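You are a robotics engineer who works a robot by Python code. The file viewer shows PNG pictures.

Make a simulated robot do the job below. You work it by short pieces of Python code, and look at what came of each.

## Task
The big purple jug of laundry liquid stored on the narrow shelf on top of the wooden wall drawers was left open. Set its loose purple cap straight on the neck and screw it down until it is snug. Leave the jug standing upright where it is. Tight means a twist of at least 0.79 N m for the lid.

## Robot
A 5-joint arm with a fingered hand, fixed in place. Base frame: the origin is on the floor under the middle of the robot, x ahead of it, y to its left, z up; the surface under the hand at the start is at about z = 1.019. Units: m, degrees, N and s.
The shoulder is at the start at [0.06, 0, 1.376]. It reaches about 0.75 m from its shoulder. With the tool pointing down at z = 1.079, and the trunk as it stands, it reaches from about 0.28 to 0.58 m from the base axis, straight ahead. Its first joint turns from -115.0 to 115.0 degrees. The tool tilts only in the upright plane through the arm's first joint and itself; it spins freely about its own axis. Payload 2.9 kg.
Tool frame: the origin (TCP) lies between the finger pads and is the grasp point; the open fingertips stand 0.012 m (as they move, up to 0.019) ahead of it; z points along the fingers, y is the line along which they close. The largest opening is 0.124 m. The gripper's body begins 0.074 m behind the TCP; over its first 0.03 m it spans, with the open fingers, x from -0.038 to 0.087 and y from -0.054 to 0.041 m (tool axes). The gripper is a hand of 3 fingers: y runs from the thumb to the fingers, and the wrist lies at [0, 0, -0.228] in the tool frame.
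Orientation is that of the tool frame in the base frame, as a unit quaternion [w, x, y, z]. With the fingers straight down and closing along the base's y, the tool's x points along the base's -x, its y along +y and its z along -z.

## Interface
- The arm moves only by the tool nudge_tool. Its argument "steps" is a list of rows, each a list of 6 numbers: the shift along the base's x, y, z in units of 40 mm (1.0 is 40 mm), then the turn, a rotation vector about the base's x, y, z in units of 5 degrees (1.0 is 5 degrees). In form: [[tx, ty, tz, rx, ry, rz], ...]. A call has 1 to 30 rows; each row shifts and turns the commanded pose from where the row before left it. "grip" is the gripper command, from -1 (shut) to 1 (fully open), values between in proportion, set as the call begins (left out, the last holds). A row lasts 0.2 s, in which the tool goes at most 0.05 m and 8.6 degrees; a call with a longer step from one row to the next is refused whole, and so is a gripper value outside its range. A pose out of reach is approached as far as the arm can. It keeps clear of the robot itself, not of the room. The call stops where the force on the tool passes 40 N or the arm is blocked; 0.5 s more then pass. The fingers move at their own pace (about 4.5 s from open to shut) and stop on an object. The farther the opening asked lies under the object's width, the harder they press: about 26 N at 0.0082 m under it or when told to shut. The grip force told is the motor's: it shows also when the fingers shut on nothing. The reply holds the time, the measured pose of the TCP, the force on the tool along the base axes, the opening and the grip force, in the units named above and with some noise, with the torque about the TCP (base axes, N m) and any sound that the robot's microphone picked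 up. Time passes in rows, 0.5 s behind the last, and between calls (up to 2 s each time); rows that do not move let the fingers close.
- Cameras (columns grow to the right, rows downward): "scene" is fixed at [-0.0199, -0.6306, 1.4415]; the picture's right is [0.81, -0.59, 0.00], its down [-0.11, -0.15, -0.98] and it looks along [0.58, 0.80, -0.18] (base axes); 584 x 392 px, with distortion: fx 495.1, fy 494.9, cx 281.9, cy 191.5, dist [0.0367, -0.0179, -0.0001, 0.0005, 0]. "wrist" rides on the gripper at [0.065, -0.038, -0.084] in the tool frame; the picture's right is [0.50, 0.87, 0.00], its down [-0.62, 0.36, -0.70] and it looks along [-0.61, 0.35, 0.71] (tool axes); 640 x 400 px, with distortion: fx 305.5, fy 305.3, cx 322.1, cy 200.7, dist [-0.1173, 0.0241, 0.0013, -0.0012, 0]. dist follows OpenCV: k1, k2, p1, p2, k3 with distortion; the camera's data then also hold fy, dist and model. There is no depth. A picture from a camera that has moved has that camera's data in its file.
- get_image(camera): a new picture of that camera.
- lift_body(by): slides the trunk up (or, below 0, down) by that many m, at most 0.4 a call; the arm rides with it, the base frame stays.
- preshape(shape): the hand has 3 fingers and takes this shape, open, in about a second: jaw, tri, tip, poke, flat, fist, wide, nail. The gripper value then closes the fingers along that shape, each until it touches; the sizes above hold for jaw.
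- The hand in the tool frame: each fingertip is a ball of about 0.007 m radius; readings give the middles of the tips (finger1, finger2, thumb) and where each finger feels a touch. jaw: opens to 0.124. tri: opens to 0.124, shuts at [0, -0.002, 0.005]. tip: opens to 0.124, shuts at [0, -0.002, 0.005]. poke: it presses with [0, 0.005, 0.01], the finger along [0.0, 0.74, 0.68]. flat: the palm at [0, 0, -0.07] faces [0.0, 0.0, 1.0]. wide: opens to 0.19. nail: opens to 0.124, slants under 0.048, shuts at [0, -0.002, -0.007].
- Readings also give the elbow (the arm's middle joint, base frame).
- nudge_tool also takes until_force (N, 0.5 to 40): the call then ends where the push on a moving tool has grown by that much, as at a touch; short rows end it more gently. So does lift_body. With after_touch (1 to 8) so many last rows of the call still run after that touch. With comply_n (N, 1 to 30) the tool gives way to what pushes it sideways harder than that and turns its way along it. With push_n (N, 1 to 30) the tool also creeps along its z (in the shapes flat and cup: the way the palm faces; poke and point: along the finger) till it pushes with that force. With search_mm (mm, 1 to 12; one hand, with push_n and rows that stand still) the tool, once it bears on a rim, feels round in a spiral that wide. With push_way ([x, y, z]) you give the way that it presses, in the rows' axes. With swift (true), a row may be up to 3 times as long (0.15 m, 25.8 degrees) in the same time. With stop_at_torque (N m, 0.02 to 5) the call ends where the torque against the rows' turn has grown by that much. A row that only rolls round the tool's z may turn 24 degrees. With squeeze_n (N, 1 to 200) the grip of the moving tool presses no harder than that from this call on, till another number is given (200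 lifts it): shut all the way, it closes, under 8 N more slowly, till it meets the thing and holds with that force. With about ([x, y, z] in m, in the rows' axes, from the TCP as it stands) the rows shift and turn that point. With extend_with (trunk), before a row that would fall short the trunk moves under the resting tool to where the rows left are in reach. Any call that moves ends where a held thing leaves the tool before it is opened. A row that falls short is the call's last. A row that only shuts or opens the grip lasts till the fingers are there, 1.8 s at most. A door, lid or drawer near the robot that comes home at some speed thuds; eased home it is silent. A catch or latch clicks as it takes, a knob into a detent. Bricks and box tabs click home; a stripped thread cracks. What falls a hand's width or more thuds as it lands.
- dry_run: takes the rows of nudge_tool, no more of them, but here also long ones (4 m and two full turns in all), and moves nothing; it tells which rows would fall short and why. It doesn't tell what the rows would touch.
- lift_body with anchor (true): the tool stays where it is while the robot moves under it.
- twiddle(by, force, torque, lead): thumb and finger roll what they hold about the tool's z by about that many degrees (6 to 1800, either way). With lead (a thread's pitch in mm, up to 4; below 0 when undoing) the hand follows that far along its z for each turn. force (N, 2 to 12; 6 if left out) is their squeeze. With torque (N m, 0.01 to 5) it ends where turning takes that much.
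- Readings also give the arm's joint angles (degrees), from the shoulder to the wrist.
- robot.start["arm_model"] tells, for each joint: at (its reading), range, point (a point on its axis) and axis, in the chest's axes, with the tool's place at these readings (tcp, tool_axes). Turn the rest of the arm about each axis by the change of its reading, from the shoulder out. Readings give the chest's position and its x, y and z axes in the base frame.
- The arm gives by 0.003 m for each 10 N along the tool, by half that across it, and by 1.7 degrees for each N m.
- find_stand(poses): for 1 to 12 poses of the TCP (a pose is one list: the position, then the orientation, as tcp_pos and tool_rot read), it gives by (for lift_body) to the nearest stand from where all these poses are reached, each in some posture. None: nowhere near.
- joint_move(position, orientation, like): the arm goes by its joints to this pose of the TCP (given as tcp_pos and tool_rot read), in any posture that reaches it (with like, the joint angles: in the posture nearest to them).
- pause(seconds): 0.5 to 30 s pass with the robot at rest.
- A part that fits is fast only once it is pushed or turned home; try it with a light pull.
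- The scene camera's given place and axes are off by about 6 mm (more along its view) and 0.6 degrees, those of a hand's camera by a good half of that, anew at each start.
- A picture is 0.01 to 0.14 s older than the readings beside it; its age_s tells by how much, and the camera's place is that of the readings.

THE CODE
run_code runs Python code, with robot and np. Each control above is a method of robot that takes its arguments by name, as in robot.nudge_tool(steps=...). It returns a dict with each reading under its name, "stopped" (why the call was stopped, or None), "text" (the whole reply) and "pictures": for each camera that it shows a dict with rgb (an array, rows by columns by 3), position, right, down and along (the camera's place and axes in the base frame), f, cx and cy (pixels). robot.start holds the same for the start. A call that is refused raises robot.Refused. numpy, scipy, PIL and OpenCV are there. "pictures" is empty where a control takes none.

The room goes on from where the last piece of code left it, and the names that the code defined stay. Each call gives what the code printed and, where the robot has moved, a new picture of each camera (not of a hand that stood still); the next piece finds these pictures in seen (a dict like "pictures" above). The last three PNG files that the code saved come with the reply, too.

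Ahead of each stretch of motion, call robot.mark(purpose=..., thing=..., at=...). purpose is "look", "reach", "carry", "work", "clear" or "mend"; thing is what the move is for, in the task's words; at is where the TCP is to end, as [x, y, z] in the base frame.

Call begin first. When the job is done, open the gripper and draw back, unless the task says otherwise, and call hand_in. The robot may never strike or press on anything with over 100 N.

Request:
begin()

```text
The code runs in /workdir/runs/start0.
t: 0.0
tcp_pos: [0.3817, 0.0506, 1.4406]
tool_rot: [0.0, -0.001, 1.0, -0.001]
contact_force: [-0.1, 0.2, 0.9]
moment: [-0.03, -0.01, 0.0]
opening: 0.124
gripper_force: 0.1
shape: jaw
fingertips: [[0.0591, 0.0343, 0.0055], [-0.0592, 0.0336, 0.0047], [-0.0003, -0.0684, 0.0052]]
joint angles: [-8.7, 12.6, 0.0, 82.3, 0.0, 85.1, -81.3]
elbow: [0.1552, 0.016, 1.6545]
trunk travel left (down, up): [-0.917, 0.073]
chest position: [-0.0003, 0.003, 1.3769]
chest axes: [[1.0, -0.0002, -0.0002], [0.0002, 1.0, -0.0013], [0.0002, 0.0013, 1.0]]
at 0 s; pictures: scene, wrist
```

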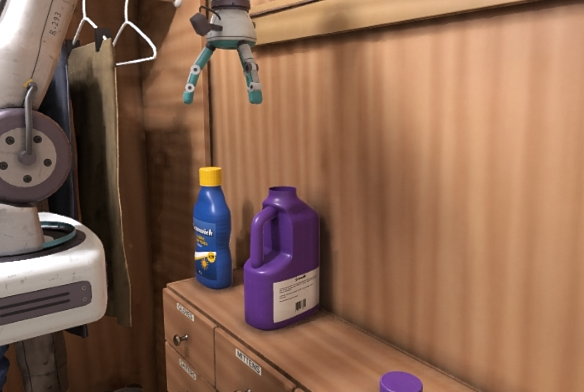

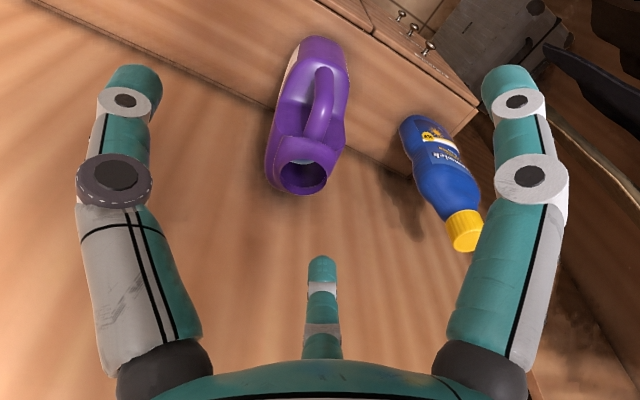

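```python
import numpy as np, cv2
from PIL import Image
s=robot.start
for k,v in s.items():
    if k!='pictures': print(k,':',v)
for c,p in s['pictures'].items():
    print(c,{k:(v if k!='rgb' else v.shape) for k,v in p.items()})
Image.fromarray(s['pictures']['scene']['rgb']).resize((1752,1176),Image.LANCZOS).save('scene0.png')
Image.fromarray(s['pictures']['wrist']['rgb']).resize((1920,1200),Image.LANCZOS).save('wrist0.png')
```

```text
stopped : None
text : t: 0.0
tcp_pos: [0.3817, 0.0506, 1.4406]
tool_rot: [0.0, -0.001, 1.0, -0.001]
contact_force: [-0.1, 0.2, 0.9]
moment: [-0.03, -0.01, 0.0]
opening: 0.124
gripper_force: 0.1
shape: jaw
fingertips: [[0.0591, 0.0343, 0.0055], [-0.0592, 0.0336, 0.0047], [-0.0003, -0.0684, 0.0052]]
joint angles: [-8.7, 12.6, 0.0, 82.3, 0.0, 85.1, -81.3]
elbow: [0.1552, 0.016, 1.6545]
trunk travel left (down, up): [-0.917, 0.073]
chest position: [-0.0003, 0.003, 1.3769]
chest axes: [[1.0, -0.0002, -0.0002], [0.0002, 1.0, -0.0013], [0.0002, 0.0013, 1.0]]
t : 0.0
tcp_pos : [0.3817, 0.0506, 1.4406]
tool_rot : [0.0, -0.001, 1.0, -0.001]
contact_force : [-0.1, 0.2, 0.9]
moment : [-0.03, -0.01, 0.0]
opening : 0.124
gripper_force : 0.1
shape : jaw
fingertips : [[0.0591, 0.0343, 0.0055], [-0.0592, 0.0336, 0.0047], [-0.0003, -0.0684, 0.0052]]
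joint angles : [-8.7, 12.6, 0.0, 82.3, 0.0, 85.1, -81.3]
elbow : [0.1552, 0.016, 1.6545]
trunk travel left (down, up) : [-0.917, 0.073]
chest position : [-0.0003, 0.003, 1.3769]
chest axes : [[1.0, -0.0002, -0.0002], [0.0002, 1.0, -0.0013], [0.0002, 0.0013, 1.0]]
arm_model : {'at': [-8.71, 12.62, 0.0, 82.28, -0.01, 85.1, -81.27], 'range': [[-112.0, 112.0], [-18.0, 155.0], [0.0, 0.0], [2.0, 147.0], [0.0, 0.0], [-115.0, 115.0], [-172.0, 172.0]], 'point': [[0.0597, -0.0016, -0.0999], [0.0597, -0.0017, 0.0001], [0.0787, 0.0011, 0.0861], [0.1549, 0.0125, 0.2797], [0.2289, 0.0238, 0.3063], [0.3804, 0.047, 0.2933], [0.3804, 0.0471, 0.2233]], 'axis': [[0.0002, 0.0013, -1.0], [-0.1515, 0.9885, 0.0012], [0.0, 0.0, 0.0], [-0.1515, 0.9885, 0.0012], [0.0, 0.0, 0.0], [-0.1515, 0.9885, 0.0012], [0.0002, 0.0013, -1.0]], 'slides': [False, False, False, False, False, False, False], 'tcp': [0.3805, 0.0473, 0.0651], 'tool_axes': [[-1.0, 0.0002, -0.0002], [0.0002, 1.0, 0.0013], [0.0002, 0.0013, -1.0]]}
scene {'position': array([-0.0199, -0.6306,  1.4415]), 'right': array([ 0.8109, -0.5852,  0.    ]), 'down': array([-0.1067, -0.1479, -0.9832]), 'along': array([ 0.5754,  0.7973, -0.1824]), 'f': 495.1, 'cx': 281.9, 'cy': 191.5, 'fy': 494.9, 'dist': array([ 0.0367, -0.0179, -0.0001,  0.0005,  0.    ]), 'model': 'radial', 'age_s': 0.086, 'rgb': (392, 584, 3)}
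wrist {'position': array([0.3152, 0.0134, 1.5242]), 'right': array([-5.005e-01,  8.657e-01, -3.000e-04]), 'down': array([0.6177, 0.3574, 0.7005]), 'along': array([ 0.6066,  0.3505, -0.7137]), 'f': 305.5, 'cx': 322.1, 'cy': 200.7, 'fy': 305.3, 'dist': array([-0.1173,  0.0241,  0.0013, -0.0012,  0.    ]), 'model': 'radial', 'age_s': 0.035, 'rgb': (400, 640, 3)}
at 0 s; pictures: scene0.png, wrist0.png
```

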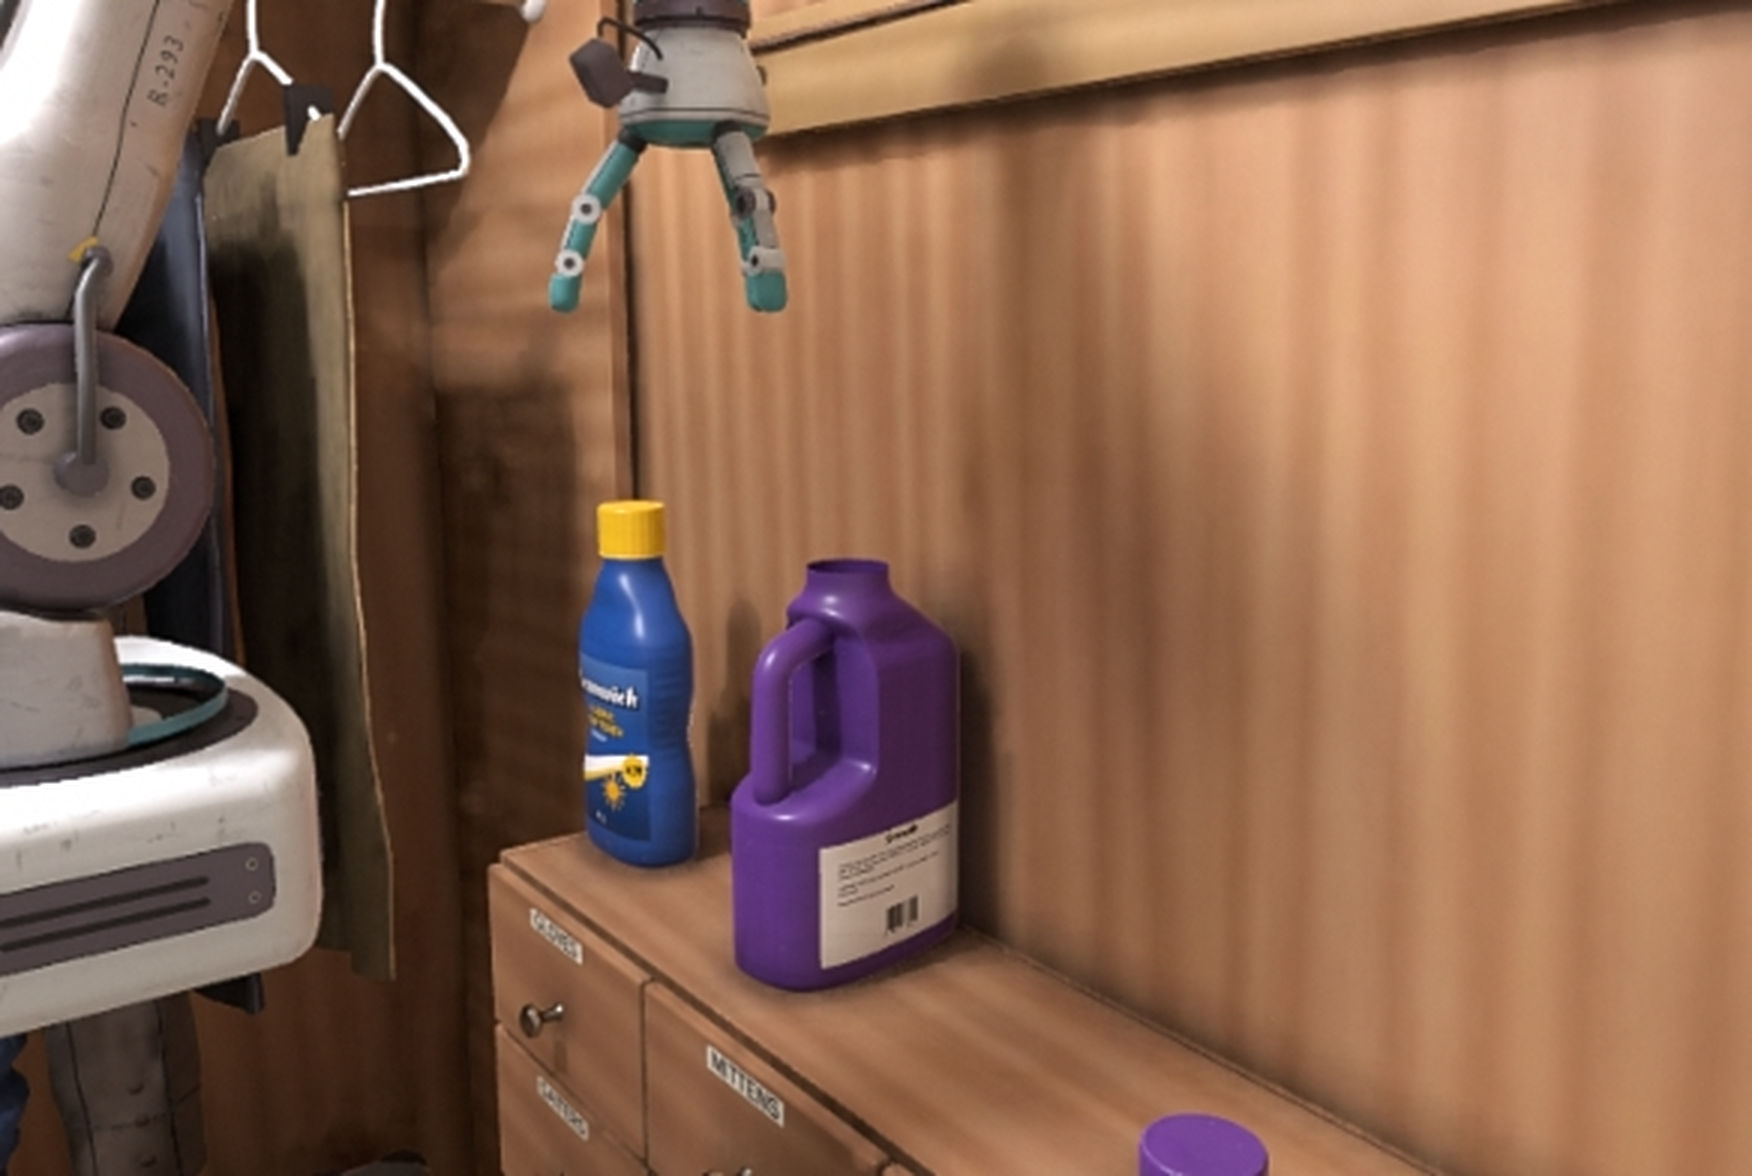

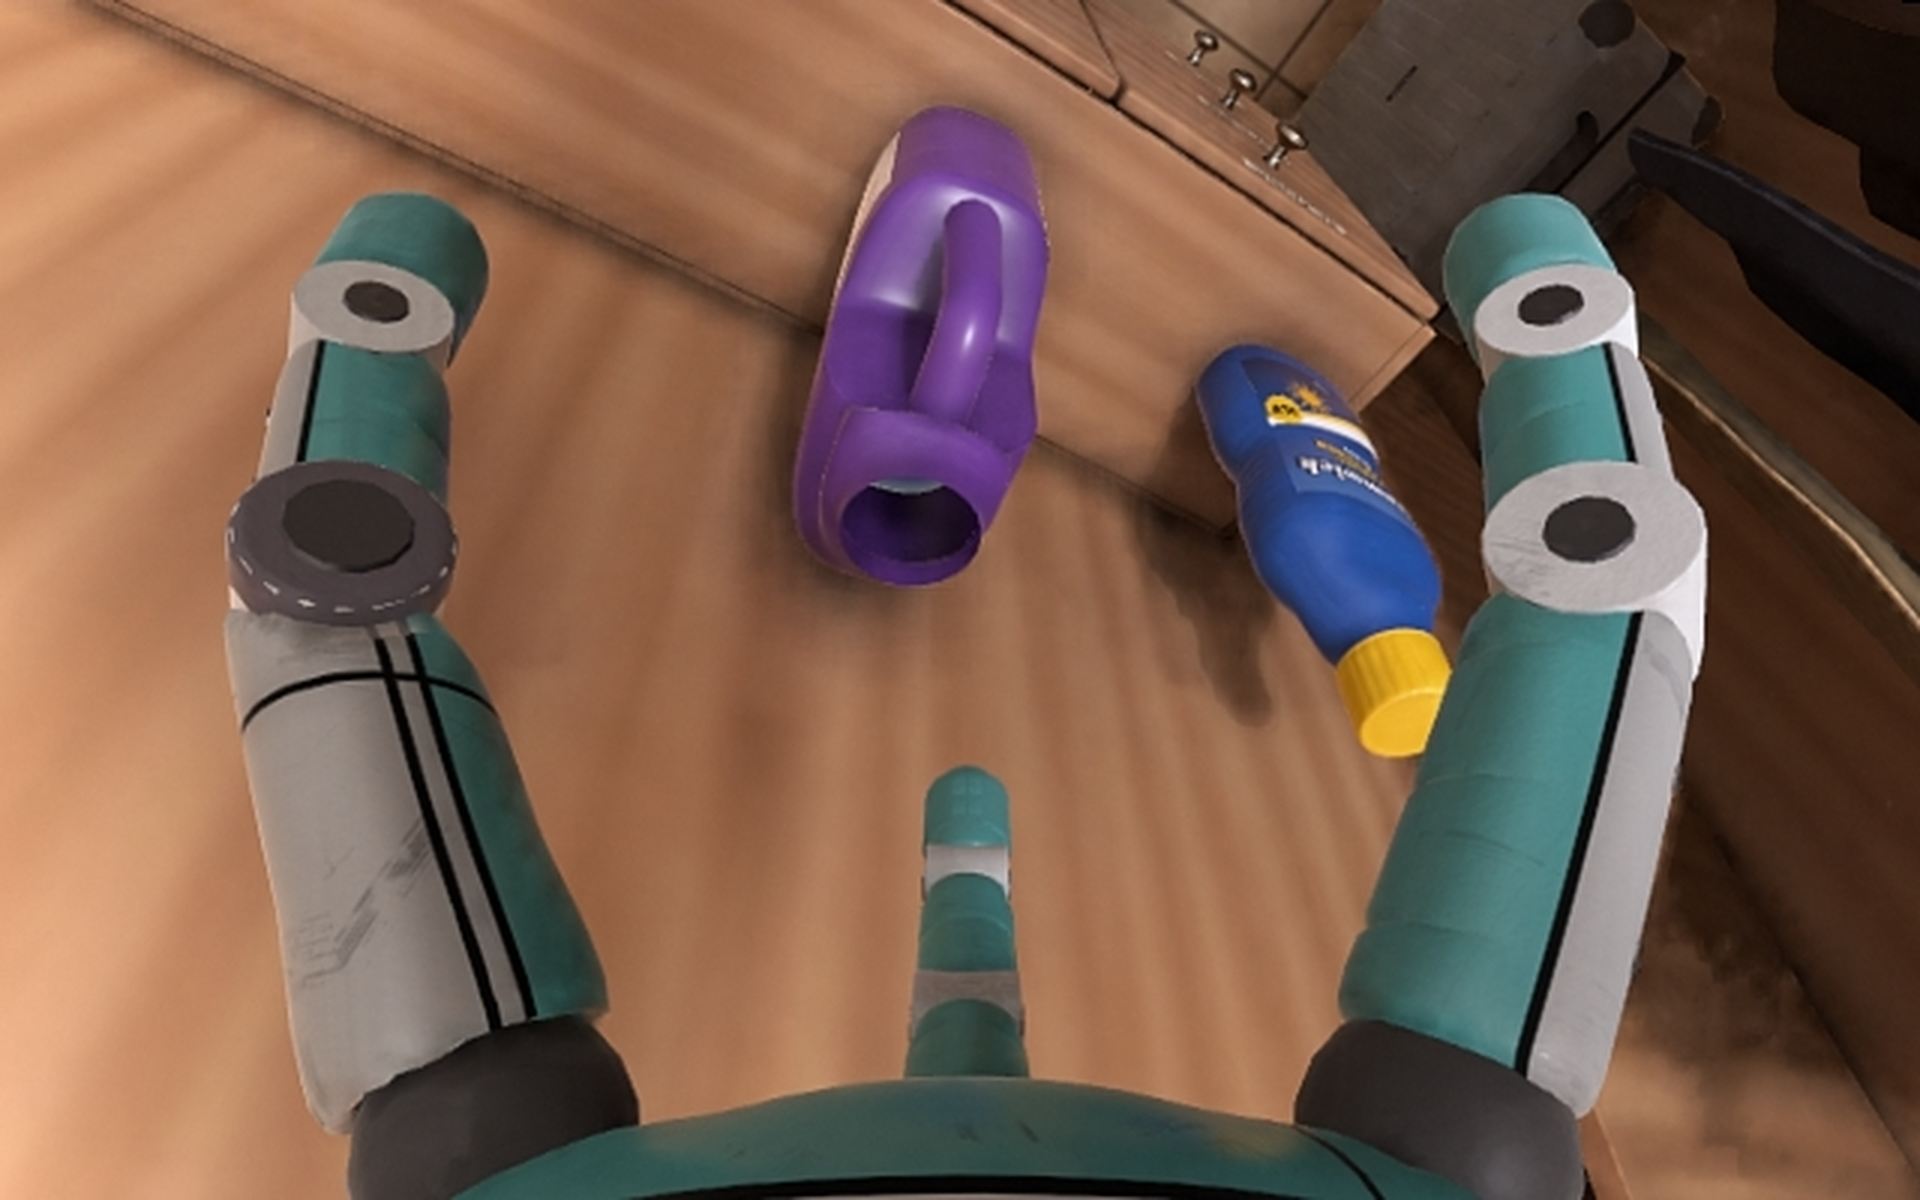

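```python
from scipy.spatial.transform import Rotation as Rot
def K(p): return np.array([[p['f'],0,p['cx']],[0,p.get('fy',p['f']),p['cy']],[0,0,1.]])
def Rm(p): return np.array([p['right'],p['down'],p['along']],float)
def ray(p,u,v):
    n=cv2.undistortPointsIter(np.array([[[u,v]]],float),K(p),np.array(p['dist'],float),None,None,(3,100,1e-9))[0,0]
    d=Rm(p).T@np.array([n[0],n[1],1]); return np.array(p['position'],float),d/np.linalg.norm(d)
def proj(p,X):
    X=np.atleast_2d(np.array(X,float)); Xc=(X-np.array(p['position']))@Rm(p).T
    return cv2.projectPoints(Xc,np.zeros(3),np.zeros(3),K(p),np.array(p['dist'],float))[0][:,0]
def onz(p,u,v,z):
    o,d=ray(p,u,v); return o+d*(z-o[2])/d[2]
def tri(obs):
    A=np.zeros((3,3));b=np.zeros(3);rs=[]
    for p,u,v in obs:
        o,d=ray(p,u,v);M=np.eye(3)-np.outer(d,d);A+=M;b+=M@o;rs.append((o,M))
    X=np.linalg.solve(A,b);return X,[np.linalg.norm(M@(X-o)) for o,M in rs]
def crop(p,x0,y0,x1,y1,k,name,pts=None,grid=10):
    im=p['rgb'][y0:y1,x0:x1]; im=cv2.resize(im,None,fx=k,fy=k,interpolation=cv2.INTER_CUBIC).copy()
    if grid:
        for x in range((x0//grid+1)*grid,x1,grid):
            X=int((x-x0+.5)*k); cv2.line(im,(X,0),(X,8),(255,255,0),1); cv2.putText(im,str(x),(X-12,20),0,.4,(255,255,0),1)
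        for y in range((y0//grid+1)*grid,y1,grid):
            Y=int((y-y0+.5)*k); cv2.line(im,(0,Y),(8,Y),(255,255,0),1); cv2.putText(im,str(y),(10,Y+4),0,.4,(255,255,0),1)
    if pts is not None:
        for u,v in pts: cv2.circle(im,(int(round((u-x0+.5)*k)),int(round((v-y0+.5)*k))),1,(0,255,0),-1)
    Image.fromarray(im).save(name)
S0=s['pictures']['scene'];W0=s['pictures']['wrist']
np.set_printoptions(precision=4,suppress=True)
f=lambda a:(a+.5)/3-.5
print('neck',tri([(S0,f(847),f(566)),(W0,f(910),f(533))]))
print('yellow top',tri([(S0,f(631),f(505)),(W0,f(1402),f(724))]))
print('shelf corner',tri([(S0,f(500),f(853)),(W0,f(1430),f(325))]))
for u,v in [(500,853),(700,808),(970,930),(1420,1170),(650,980),(890,1160)]: print('S',u,v,onz(S0,f(u),f(v),1.019))
for u,v in [(80,0),(820,330),(1230,535),(1430,325),(945,0),(1115,100)]: print('W',u,v,onz(W0,f(u),f(v),1.019))
for z in (1.04,1.05,1.06): print('cap',onz(S0,f(1203),f(1146),z),np.linalg.norm(onz(S0,f(1140),f(1146),z)-onz(S0,f(1267),f(1146),z)))
crop(S0,230,170,340,340,7,'a.png');crop(S0,360,355,440,392,12,'b.png');crop(W0,250,130,350,210,12,'c.png')
```

```text
neck (array([0.5048, 0.0985, 1.2801]), [np.float64(0.0015483959127409067), np.float64(0.001548395912741135)])
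yellow top (array([0.4764, 0.3168, 1.2968]), [np.float64(0.0028667332820703243), np.float64(0.002866733282070316)])
shelf corner (array([0.3901, 0.3778, 1.0339]), [np.float64(0.0017357637033202605), np.float64(0.0017357637033203063)])
S 500 853 [0.4038 0.4162 1.019 ]
S 700 808 [0.5817 0.4149 1.019 ]
S 970 930 [0.6059 0.0931 1.019 ]
S 1420 1170 [ 0.6024 -0.2504  1.019 ]
S 650 980 [0.3931 0.1537 1.019 ]
S 890 1160 [ 0.3948 -0.0927  1.019 ]
W 80 0 [ 0.596  -0.3456  1.019 ]
W 820 330 [0.5888 0.0687 1.019 ]
W 1230 535 [0.5887 0.3921 1.019 ]
W 1430 325 [0.3939 0.3878 1.019 ]
W 945 0 [0.3948 0.0471 1.019 ]
W 1115 100 [0.3914 0.1455 1.019 ]
cap [ 0.5041 -0.1975  1.04  ] 0.06106035094010054
cap [ 0.4911 -0.2083  1.05  ] 0.05953954518816772
cap [ 0.478  -0.2191  1.06  ] 0.05801873943623495
at 0 s; pictures: a.png, b.png, c.png
```

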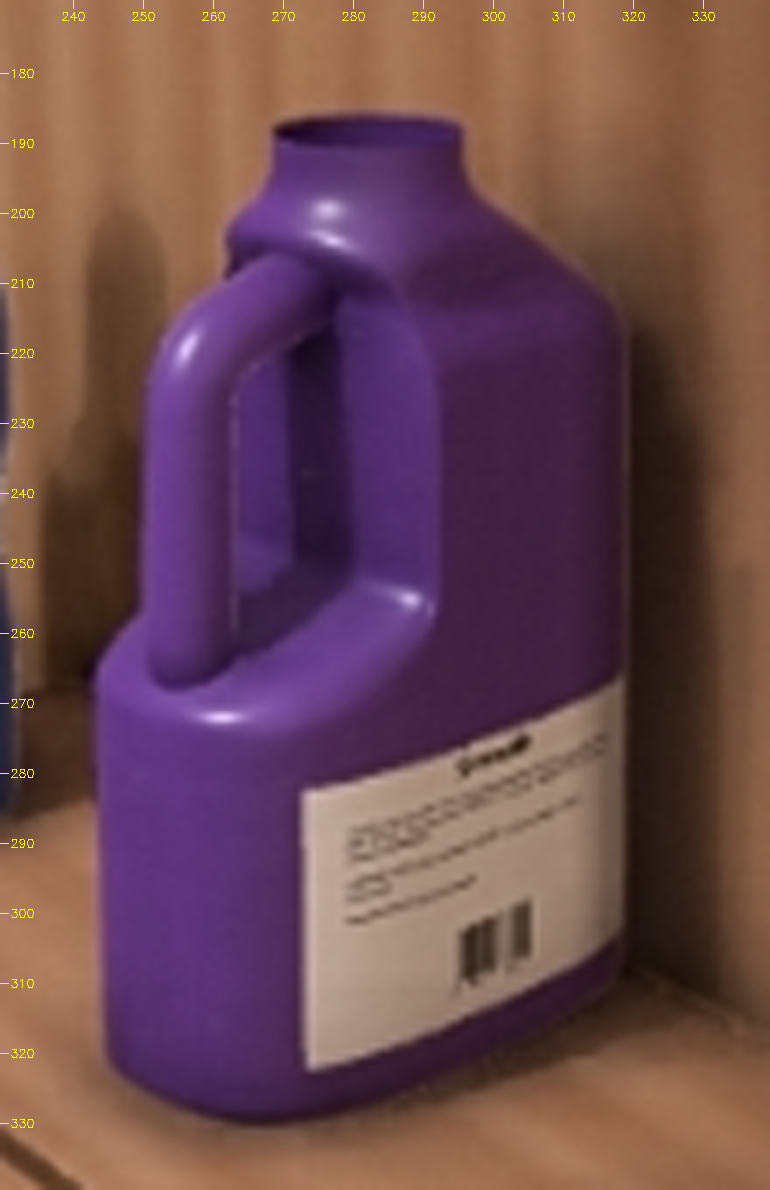

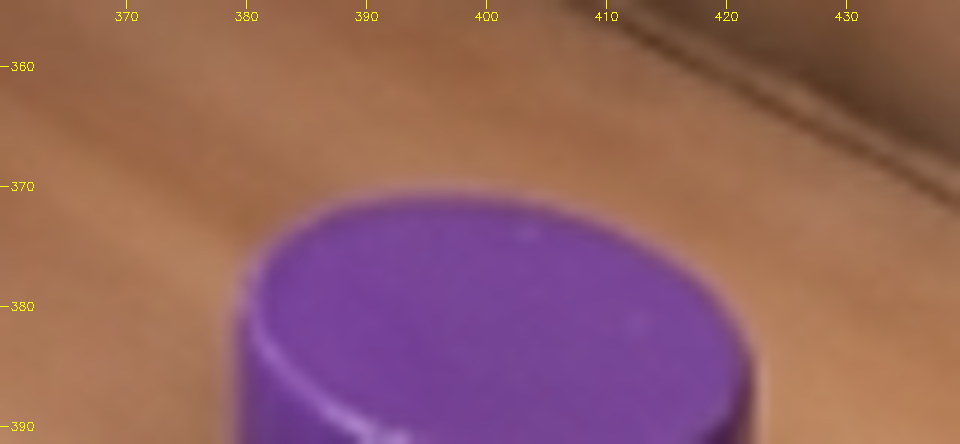

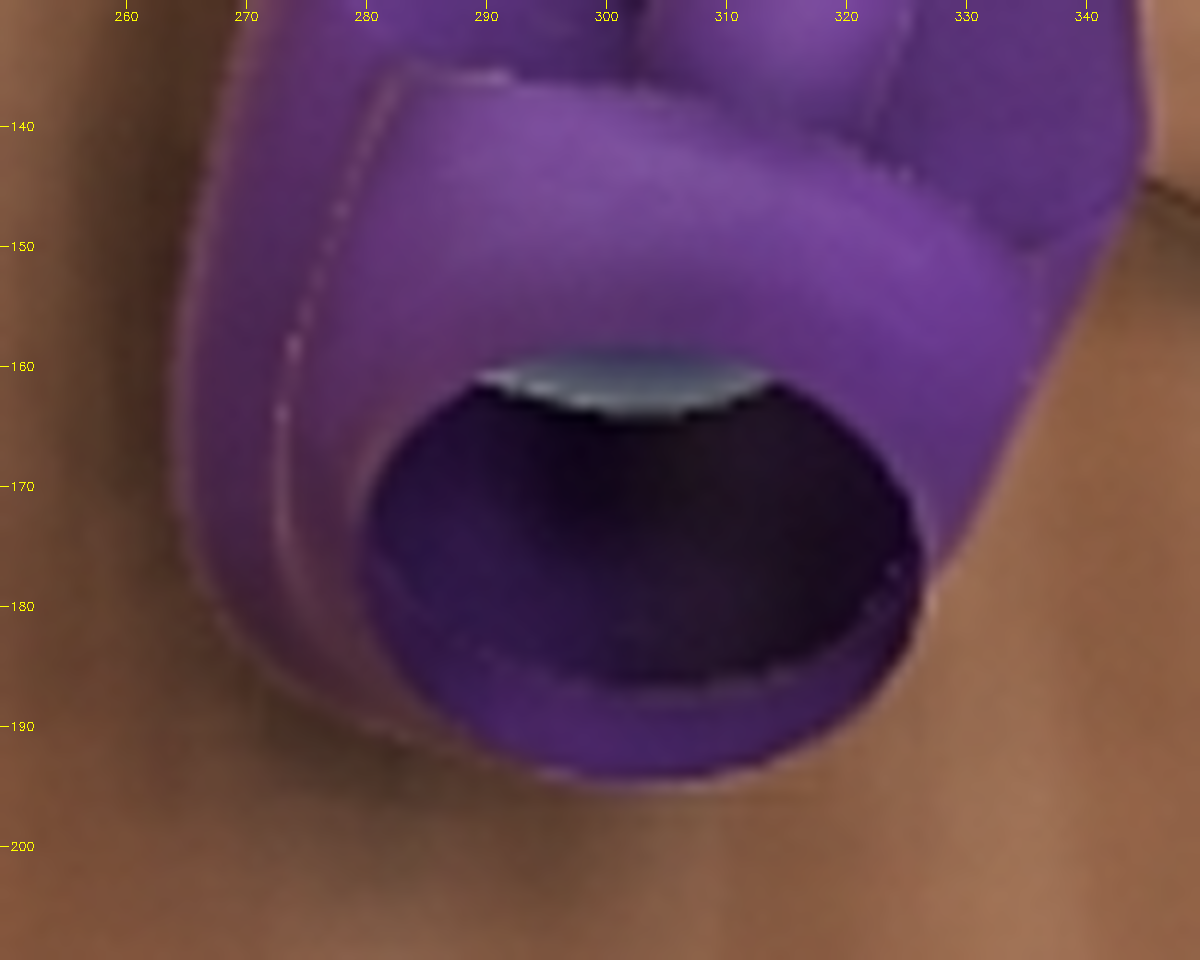

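```python
def quat(yaw):
    r=Rot.from_euler('z',yaw,degrees=True)*Rot.from_quat([0,1,0,0]);q=r.as_quat();return [q[3],q[0],q[1],q[2]]
def RT(r):
    q=r['tool_rot'];return Rot.from_quat([q[1],q[2],q[3],q[0]])
def yawof(r):
    m=RT(r).as_matrix();return np.degrees(np.arctan2(-m[1,0],-m[0,0]))
def line(d,dyaw=0,n=None,vmax=.035,wmax=7.):
    d=np.array(d,float)
    if n is None: n=max(2,int(np.ceil(1.35*max(np.linalg.norm(d)/vmax,abs(dyaw)/wmax))))
    t=(np.arange(n)+.5)/n; w=np.minimum(1,np.minimum(t,1-t)/.25); w/=w.sum()
    return [[*(d*k/.04),0,0,dyaw*k/5] for k in w]
def show(r): print(r['text']); print('stopped',r['stopped'],'yaw',round(yawof(r),1),'z axis',RT(r).as_matrix()[:,2])
print(robot.find_stand(poses=[[.485,-.215,1.04]+quat(45),[.505,.098,1.29]+quat(88),[.505,.098,1.36]+quat(88),[.505,.098,1.28]+quat(-140)]))
rows=line(np.array([.48,-.215,1.14])-s['tcp_pos'],45)
print(len(rows),robot.dry_run(steps=rows))
for u,v in [(760,140),(1200,68),(1600,0)]:
    o,d=ray(S0,f(u),f(v)); print([o+d*(x-o[0])/d[0] for x in (.56,.59)])
crop(S0,180,0,400,110,6,'a.png')
```

```text
{'stopped': None, 'text': 'by: None', 'by': None, 'pictures': {}}
16 {'stopped': None, 'text': 'every row is in reach\nfingertips at the last pose, as now bent (base frame): [[0.413, -0.234, 1.135], [0.497, -0.15, 1.135], [0.528, -0.265, 1.135]]', 'every row is in reach': '', 'fingertips at the last pose, as now bent (base frame)': [[0.413, -0.234, 1.135], [0.497, -0.15, 1.135], [0.528, -0.265, 1.135]], 'pictures': {}}
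[array([0.56  , 0.2761, 1.5504]), array([0.59  , 0.323 , 1.5561])]
[array([ 0.56  , -0.1186,  1.551 ]), array([ 0.59  , -0.0921,  1.5566])]
[array([ 0.56  , -0.3125,  1.5516]), array([ 0.59  , -0.296 ,  1.5573])]
at 0 s; pictures: scene, wrist, a.png
```

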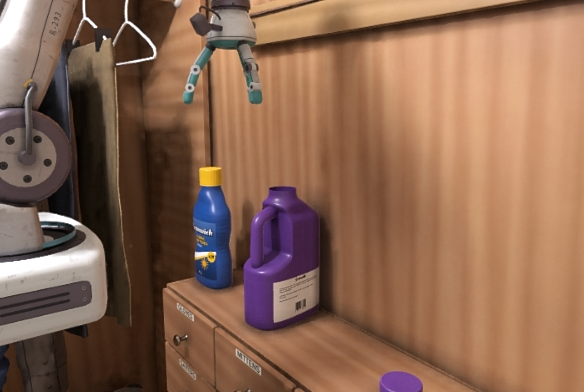

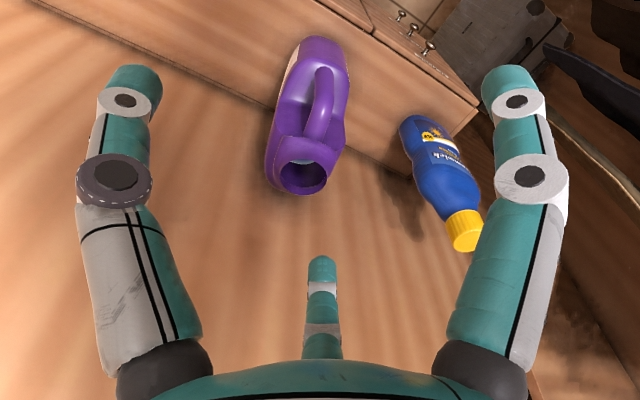

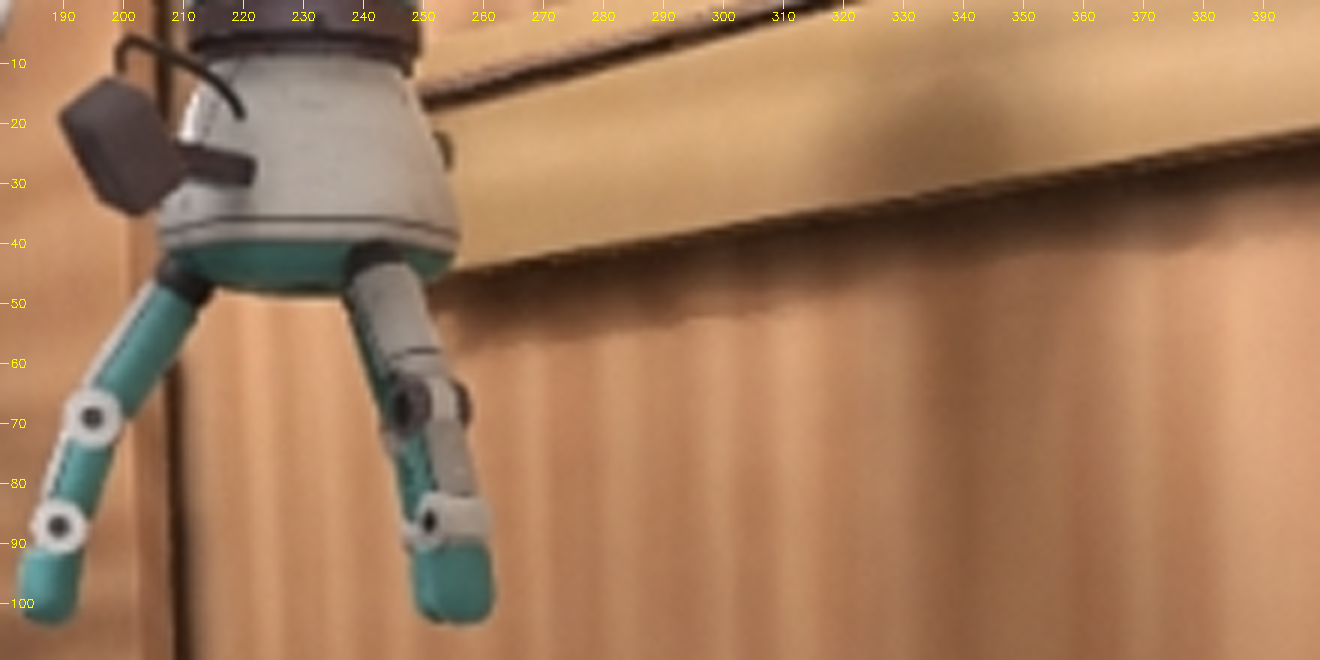

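```python
for P in ([.485,-.215,1.04],[.505,.098,1.29],[.505,.098,1.36]):
    print(P,[(y,robot.find_stand(poses=[P+quat(y)])['by']) for y in (120,100,88,85,80,75,70,60,45,0,-45,-90,-140,-170,-200,-230)])
```

```text
[0.485, -0.215, 1.04] [(120, -0.1), (100, -0.1), (88, -0.1), (85, -0.1), (80, -0.1), (75, -0.1), (70, None), (60, None), (45, -0.1), (0, -0.1), (-45, -0.1), (-90, -0.1), (-140, -0.1), (-170, -0.1), (-200, -0.1), (-230, -0.1)]
[0.505, 0.098, 1.29] [(120, 0.0), (100, None), (88, 0.0), (85, 0.0), (80, 0.0), (75, 0.0), (70, 0.0), (60, 0.0), (45, 0.0), (0, 0.0), (-45, 0.0), (-90, 0.0), (-140, 0.0), (-170, 0.0), (-200, 0.0), (-230, 0.0)]
[0.505, 0.098, 1.36] [(120, None), (100, None), (88, None), (85, None), (80, None), (75, None), (70, None), (60, None), (45, None), (0, None), (-45, None), (-90, None), (-140, None), (-170, None), (-200, None), (-230, None)]
at 0 s; pictures: scene, wrist
```

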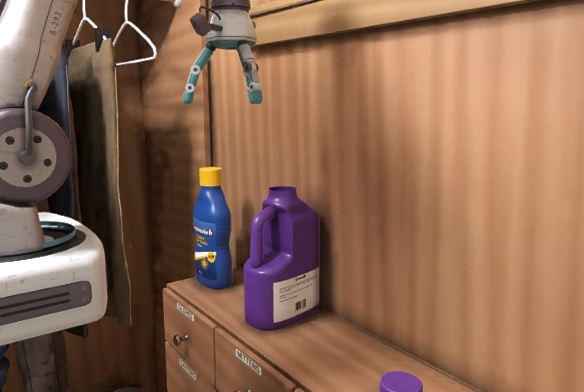

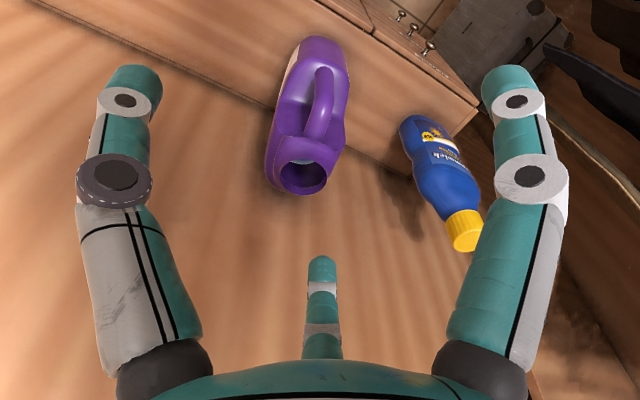

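```python
def way(pts,p0,y0):
    rows=[];p=np.array(p0);y=y0
    for P,Y in pts:
        rows.append([*((np.array(P)-p)/.04),0,0,(Y-y)/5]);p=np.array(P);y=Y
    return rows
pts=[([.48,-.215,1.14],45),([.485,-.215,1.035],45),([.485,-.215,1.14],45),([.49,-.05,1.34],70),([.505,.098,1.34],88),([.505,.098,1.285],88),([.505,.098,1.285],0),([.505,.098,1.285],-150),([.505,.098,1.35],-150),([.505,.098,1.37],-150),([.505,.098,1.39],-150)]
print(robot.dry_run(steps=way(pts,s['tcp_pos'],0))['text'])
```

```text
every row is in reach
fingertips at the last pose, as now bent (base frame): [[0.572, 0.097, 1.386], [0.47, 0.038, 1.386], [0.47, 0.157, 1.386]]
at 0 s; pictures: scene, wrist
```

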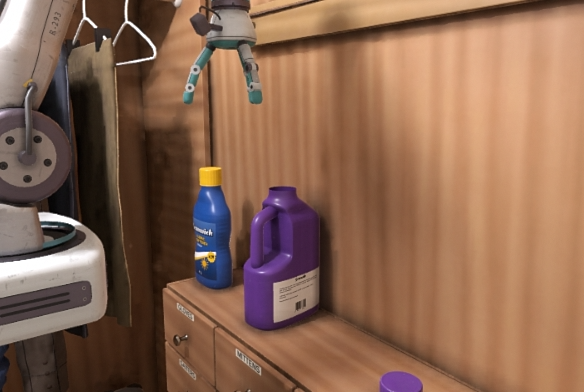

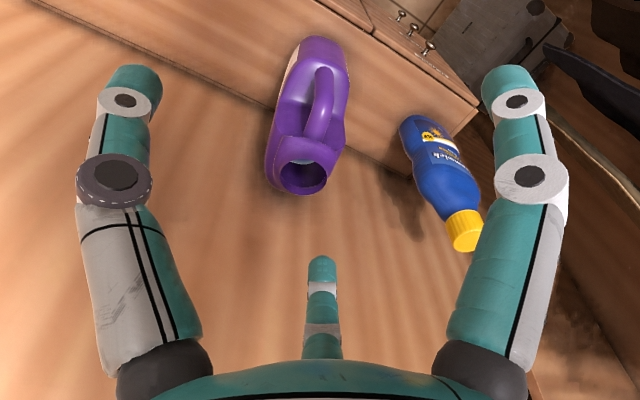

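```python
def avg(cam,n=6):
    ps=[robot.get_image(camera=cam)['pictures'][cam] for _ in range(n)]
    p=dict(ps[-1]);p['rgb']=np.mean([q['rgb'] for q in ps],0).round().astype(np.uint8)
    for k in ('position','right','down','along'): p[k]=np.mean([q[k] for q in ps],0)
    return p
robot.mark(purpose='reach',thing='purple cap',at=[.485,-.215,1.04])
r=robot.nudge_tool(steps=line(np.array([.48,-.215,1.125])-s['tcp_pos'],40),grip=0.5)
show(r)
W1=robot.get_image(camera='wrist')['pictures']['wrist'];S1=robot.get_image(camera='scene')['pictures']['scene'];r1=r
```

```text
t: 4.4
tcp_pos: [0.4786, -0.2152, 1.1266]
tool_rot: [-0.002, -0.342, 0.94, -0.001]
contact_force: [-0.6, 0.4, 0.2]
moment: [0.04, 0.03, -0.01]
opening: 0.0903
gripper_force: 0.0
shape: jaw
fingertips: [[0.046, 0.0268, 0.0043], [-0.0456, 0.0271, 0.0051], [-0.0002, -0.0529, 0.0052]]
joint angles: [27.3, 63.5, 0.0, 67.4, 0.0, 49.3, -157.2]
elbow: [0.3082, -0.1248, 1.4779]
joints allow a turn about the tool's z of: [330.0, -10.0]
trunk travel left (down, up): [-0.917, 0.073]
chest position: [0.0013, 0.0006, 1.3755]
chest axes: [[1.0, 0.0, -0.0011], [0.0, 1.0, -0.0001], [0.0011, 0.0001, 1.0]]
stopped None yaw 40.0 z axis [-0.0031 -0.0032 -1.    ]
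at 4 s; pictures: scene, wrist
```

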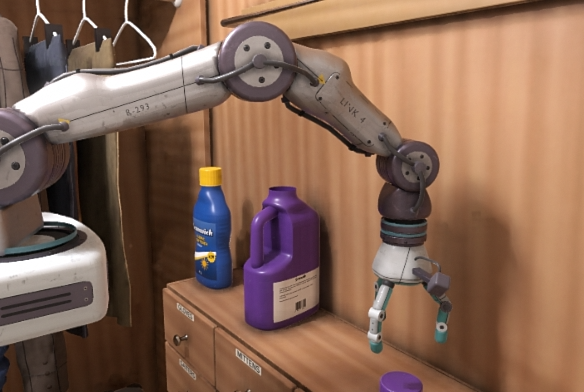

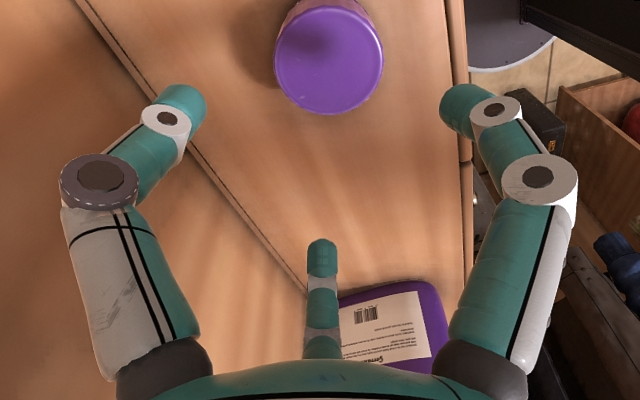

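```python
print({k:v for k,v in W1.items() if k!='rgb'})
crop(W1,260,0,400,130,8,'a.png')
crop(S1,350,230,470,392,7,'b.png',pts=proj(S1,np.array(r1['tcp_pos'])+RT(r1).apply(r1['fingertips'])))
crop(W1,120,60,540,300,3,'c.png',pts=proj(W1,np.array(r1['tcp_pos'])+RT(r1).apply(r1['fingertips'])),grid=20)
print(tri([(S1,400.6,381.5),(W1,329,62)]))
```

```text
{'position': array([ 0.4535, -0.2861,  1.2092]), 'right': array([-0.9394,  0.3427,  0.0017]), 'down': array([0.2461, 0.6707, 0.6998]), 'along': array([ 0.2386,  0.6577, -0.7144]), 'f': 305.5, 'cx': 322.1, 'cy': 200.7, 'fy': 305.3, 'dist': array([-0.1173,  0.0241,  0.0013, -0.0012,  0.    ]), 'model': 'radial', 'age_s': 0.041}
(array([ 0.4649, -0.2353,  1.0709]), [np.float64(0.004363464731347143), np.float64(0.004363464731347228)])
at 4 s; pictures: a.png, b.png, c.png
```

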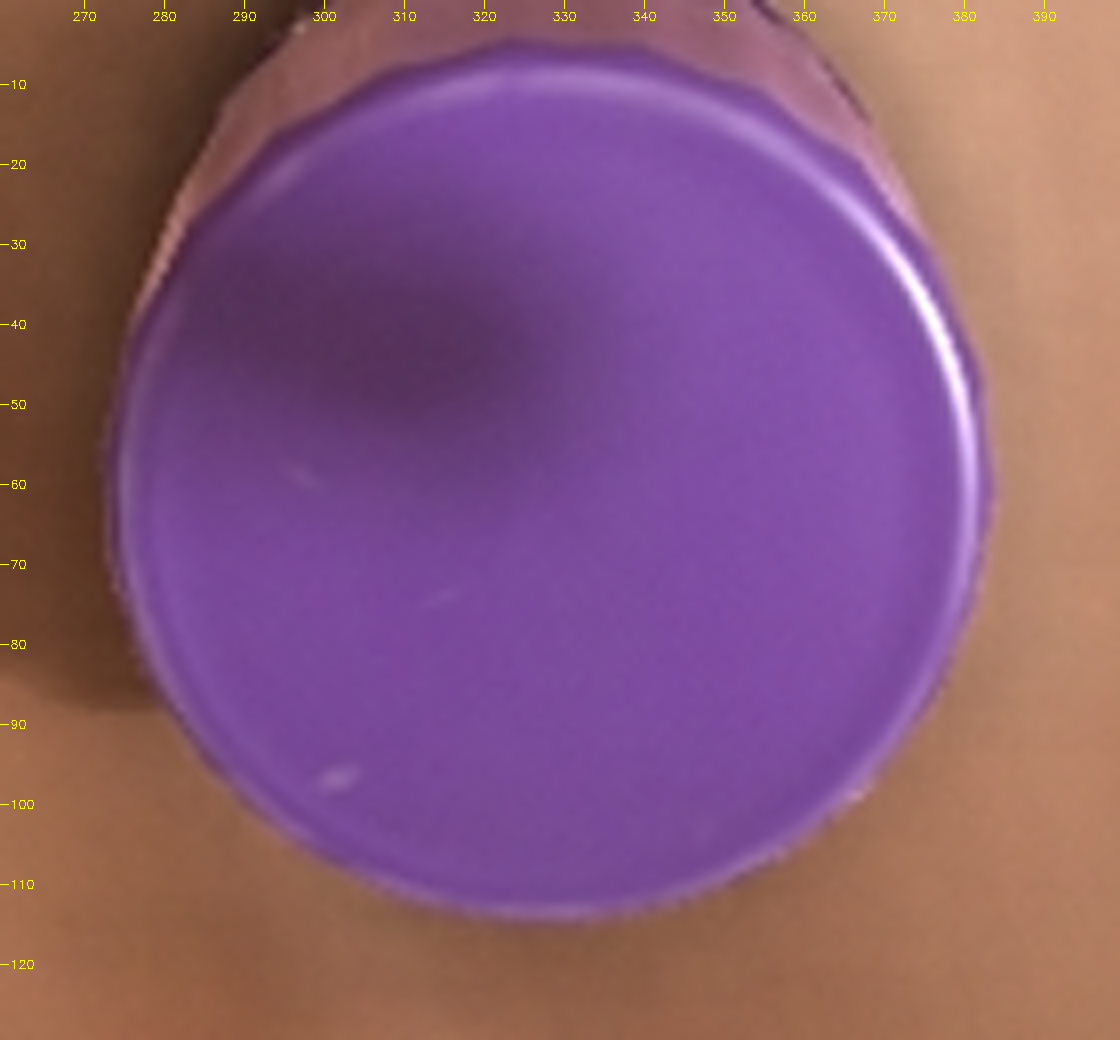

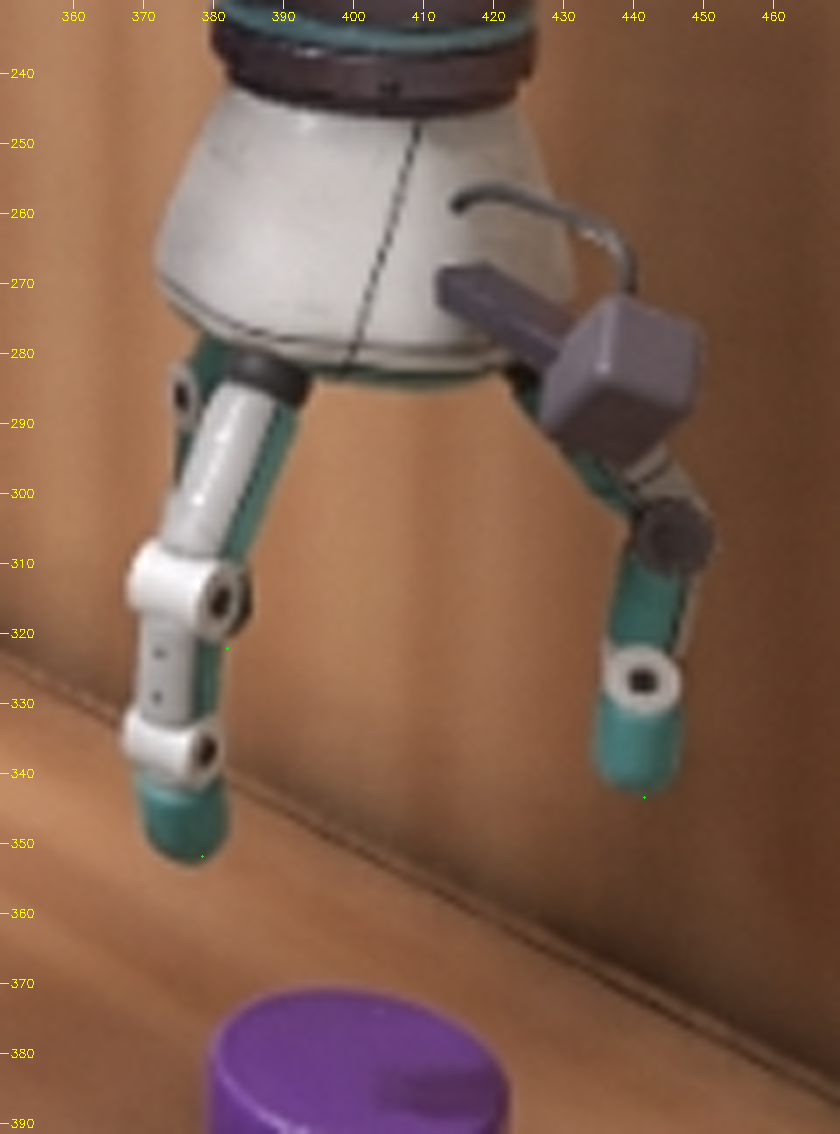

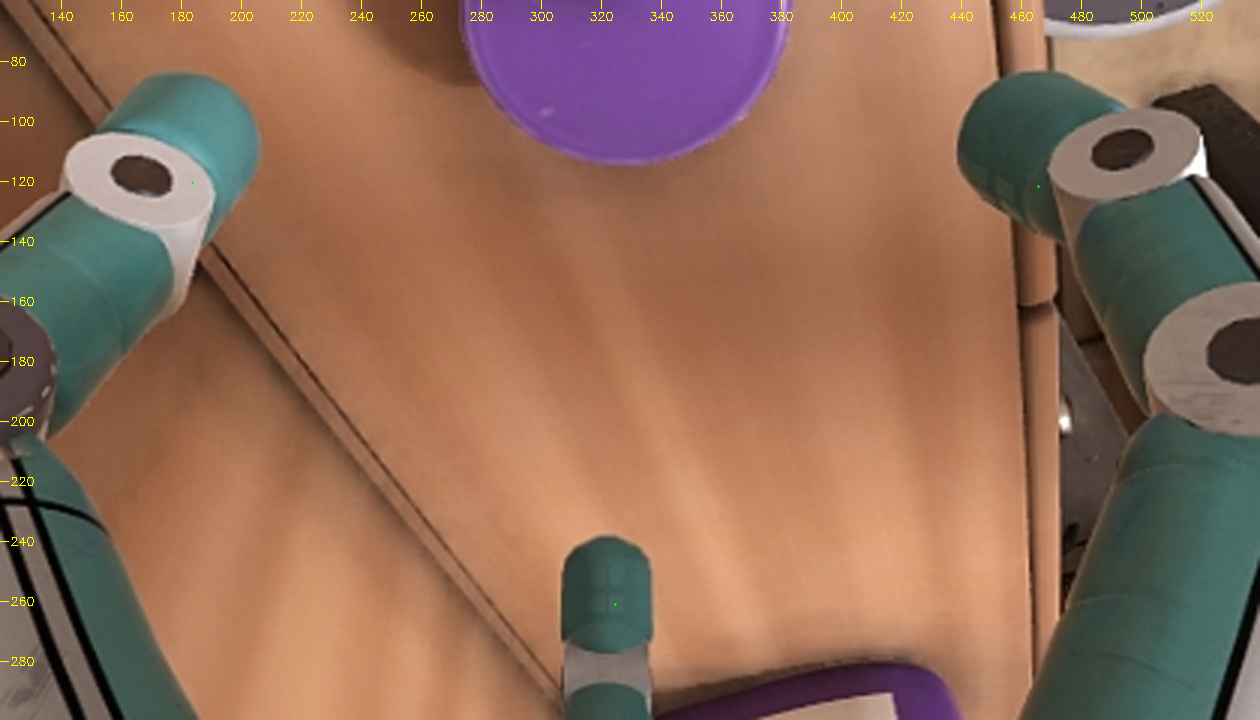

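```python
S1=avg('scene',8);W1=avg('wrist',8)
crop(S1,155,260,330,392,8,'a.png')
crop(W1,325,140,490,380,6,'b.png')
crop(W0,350,0,500,260,5,'c.png')
```

```text
at 4 s; pictures: a.png, b.png, c.png
```

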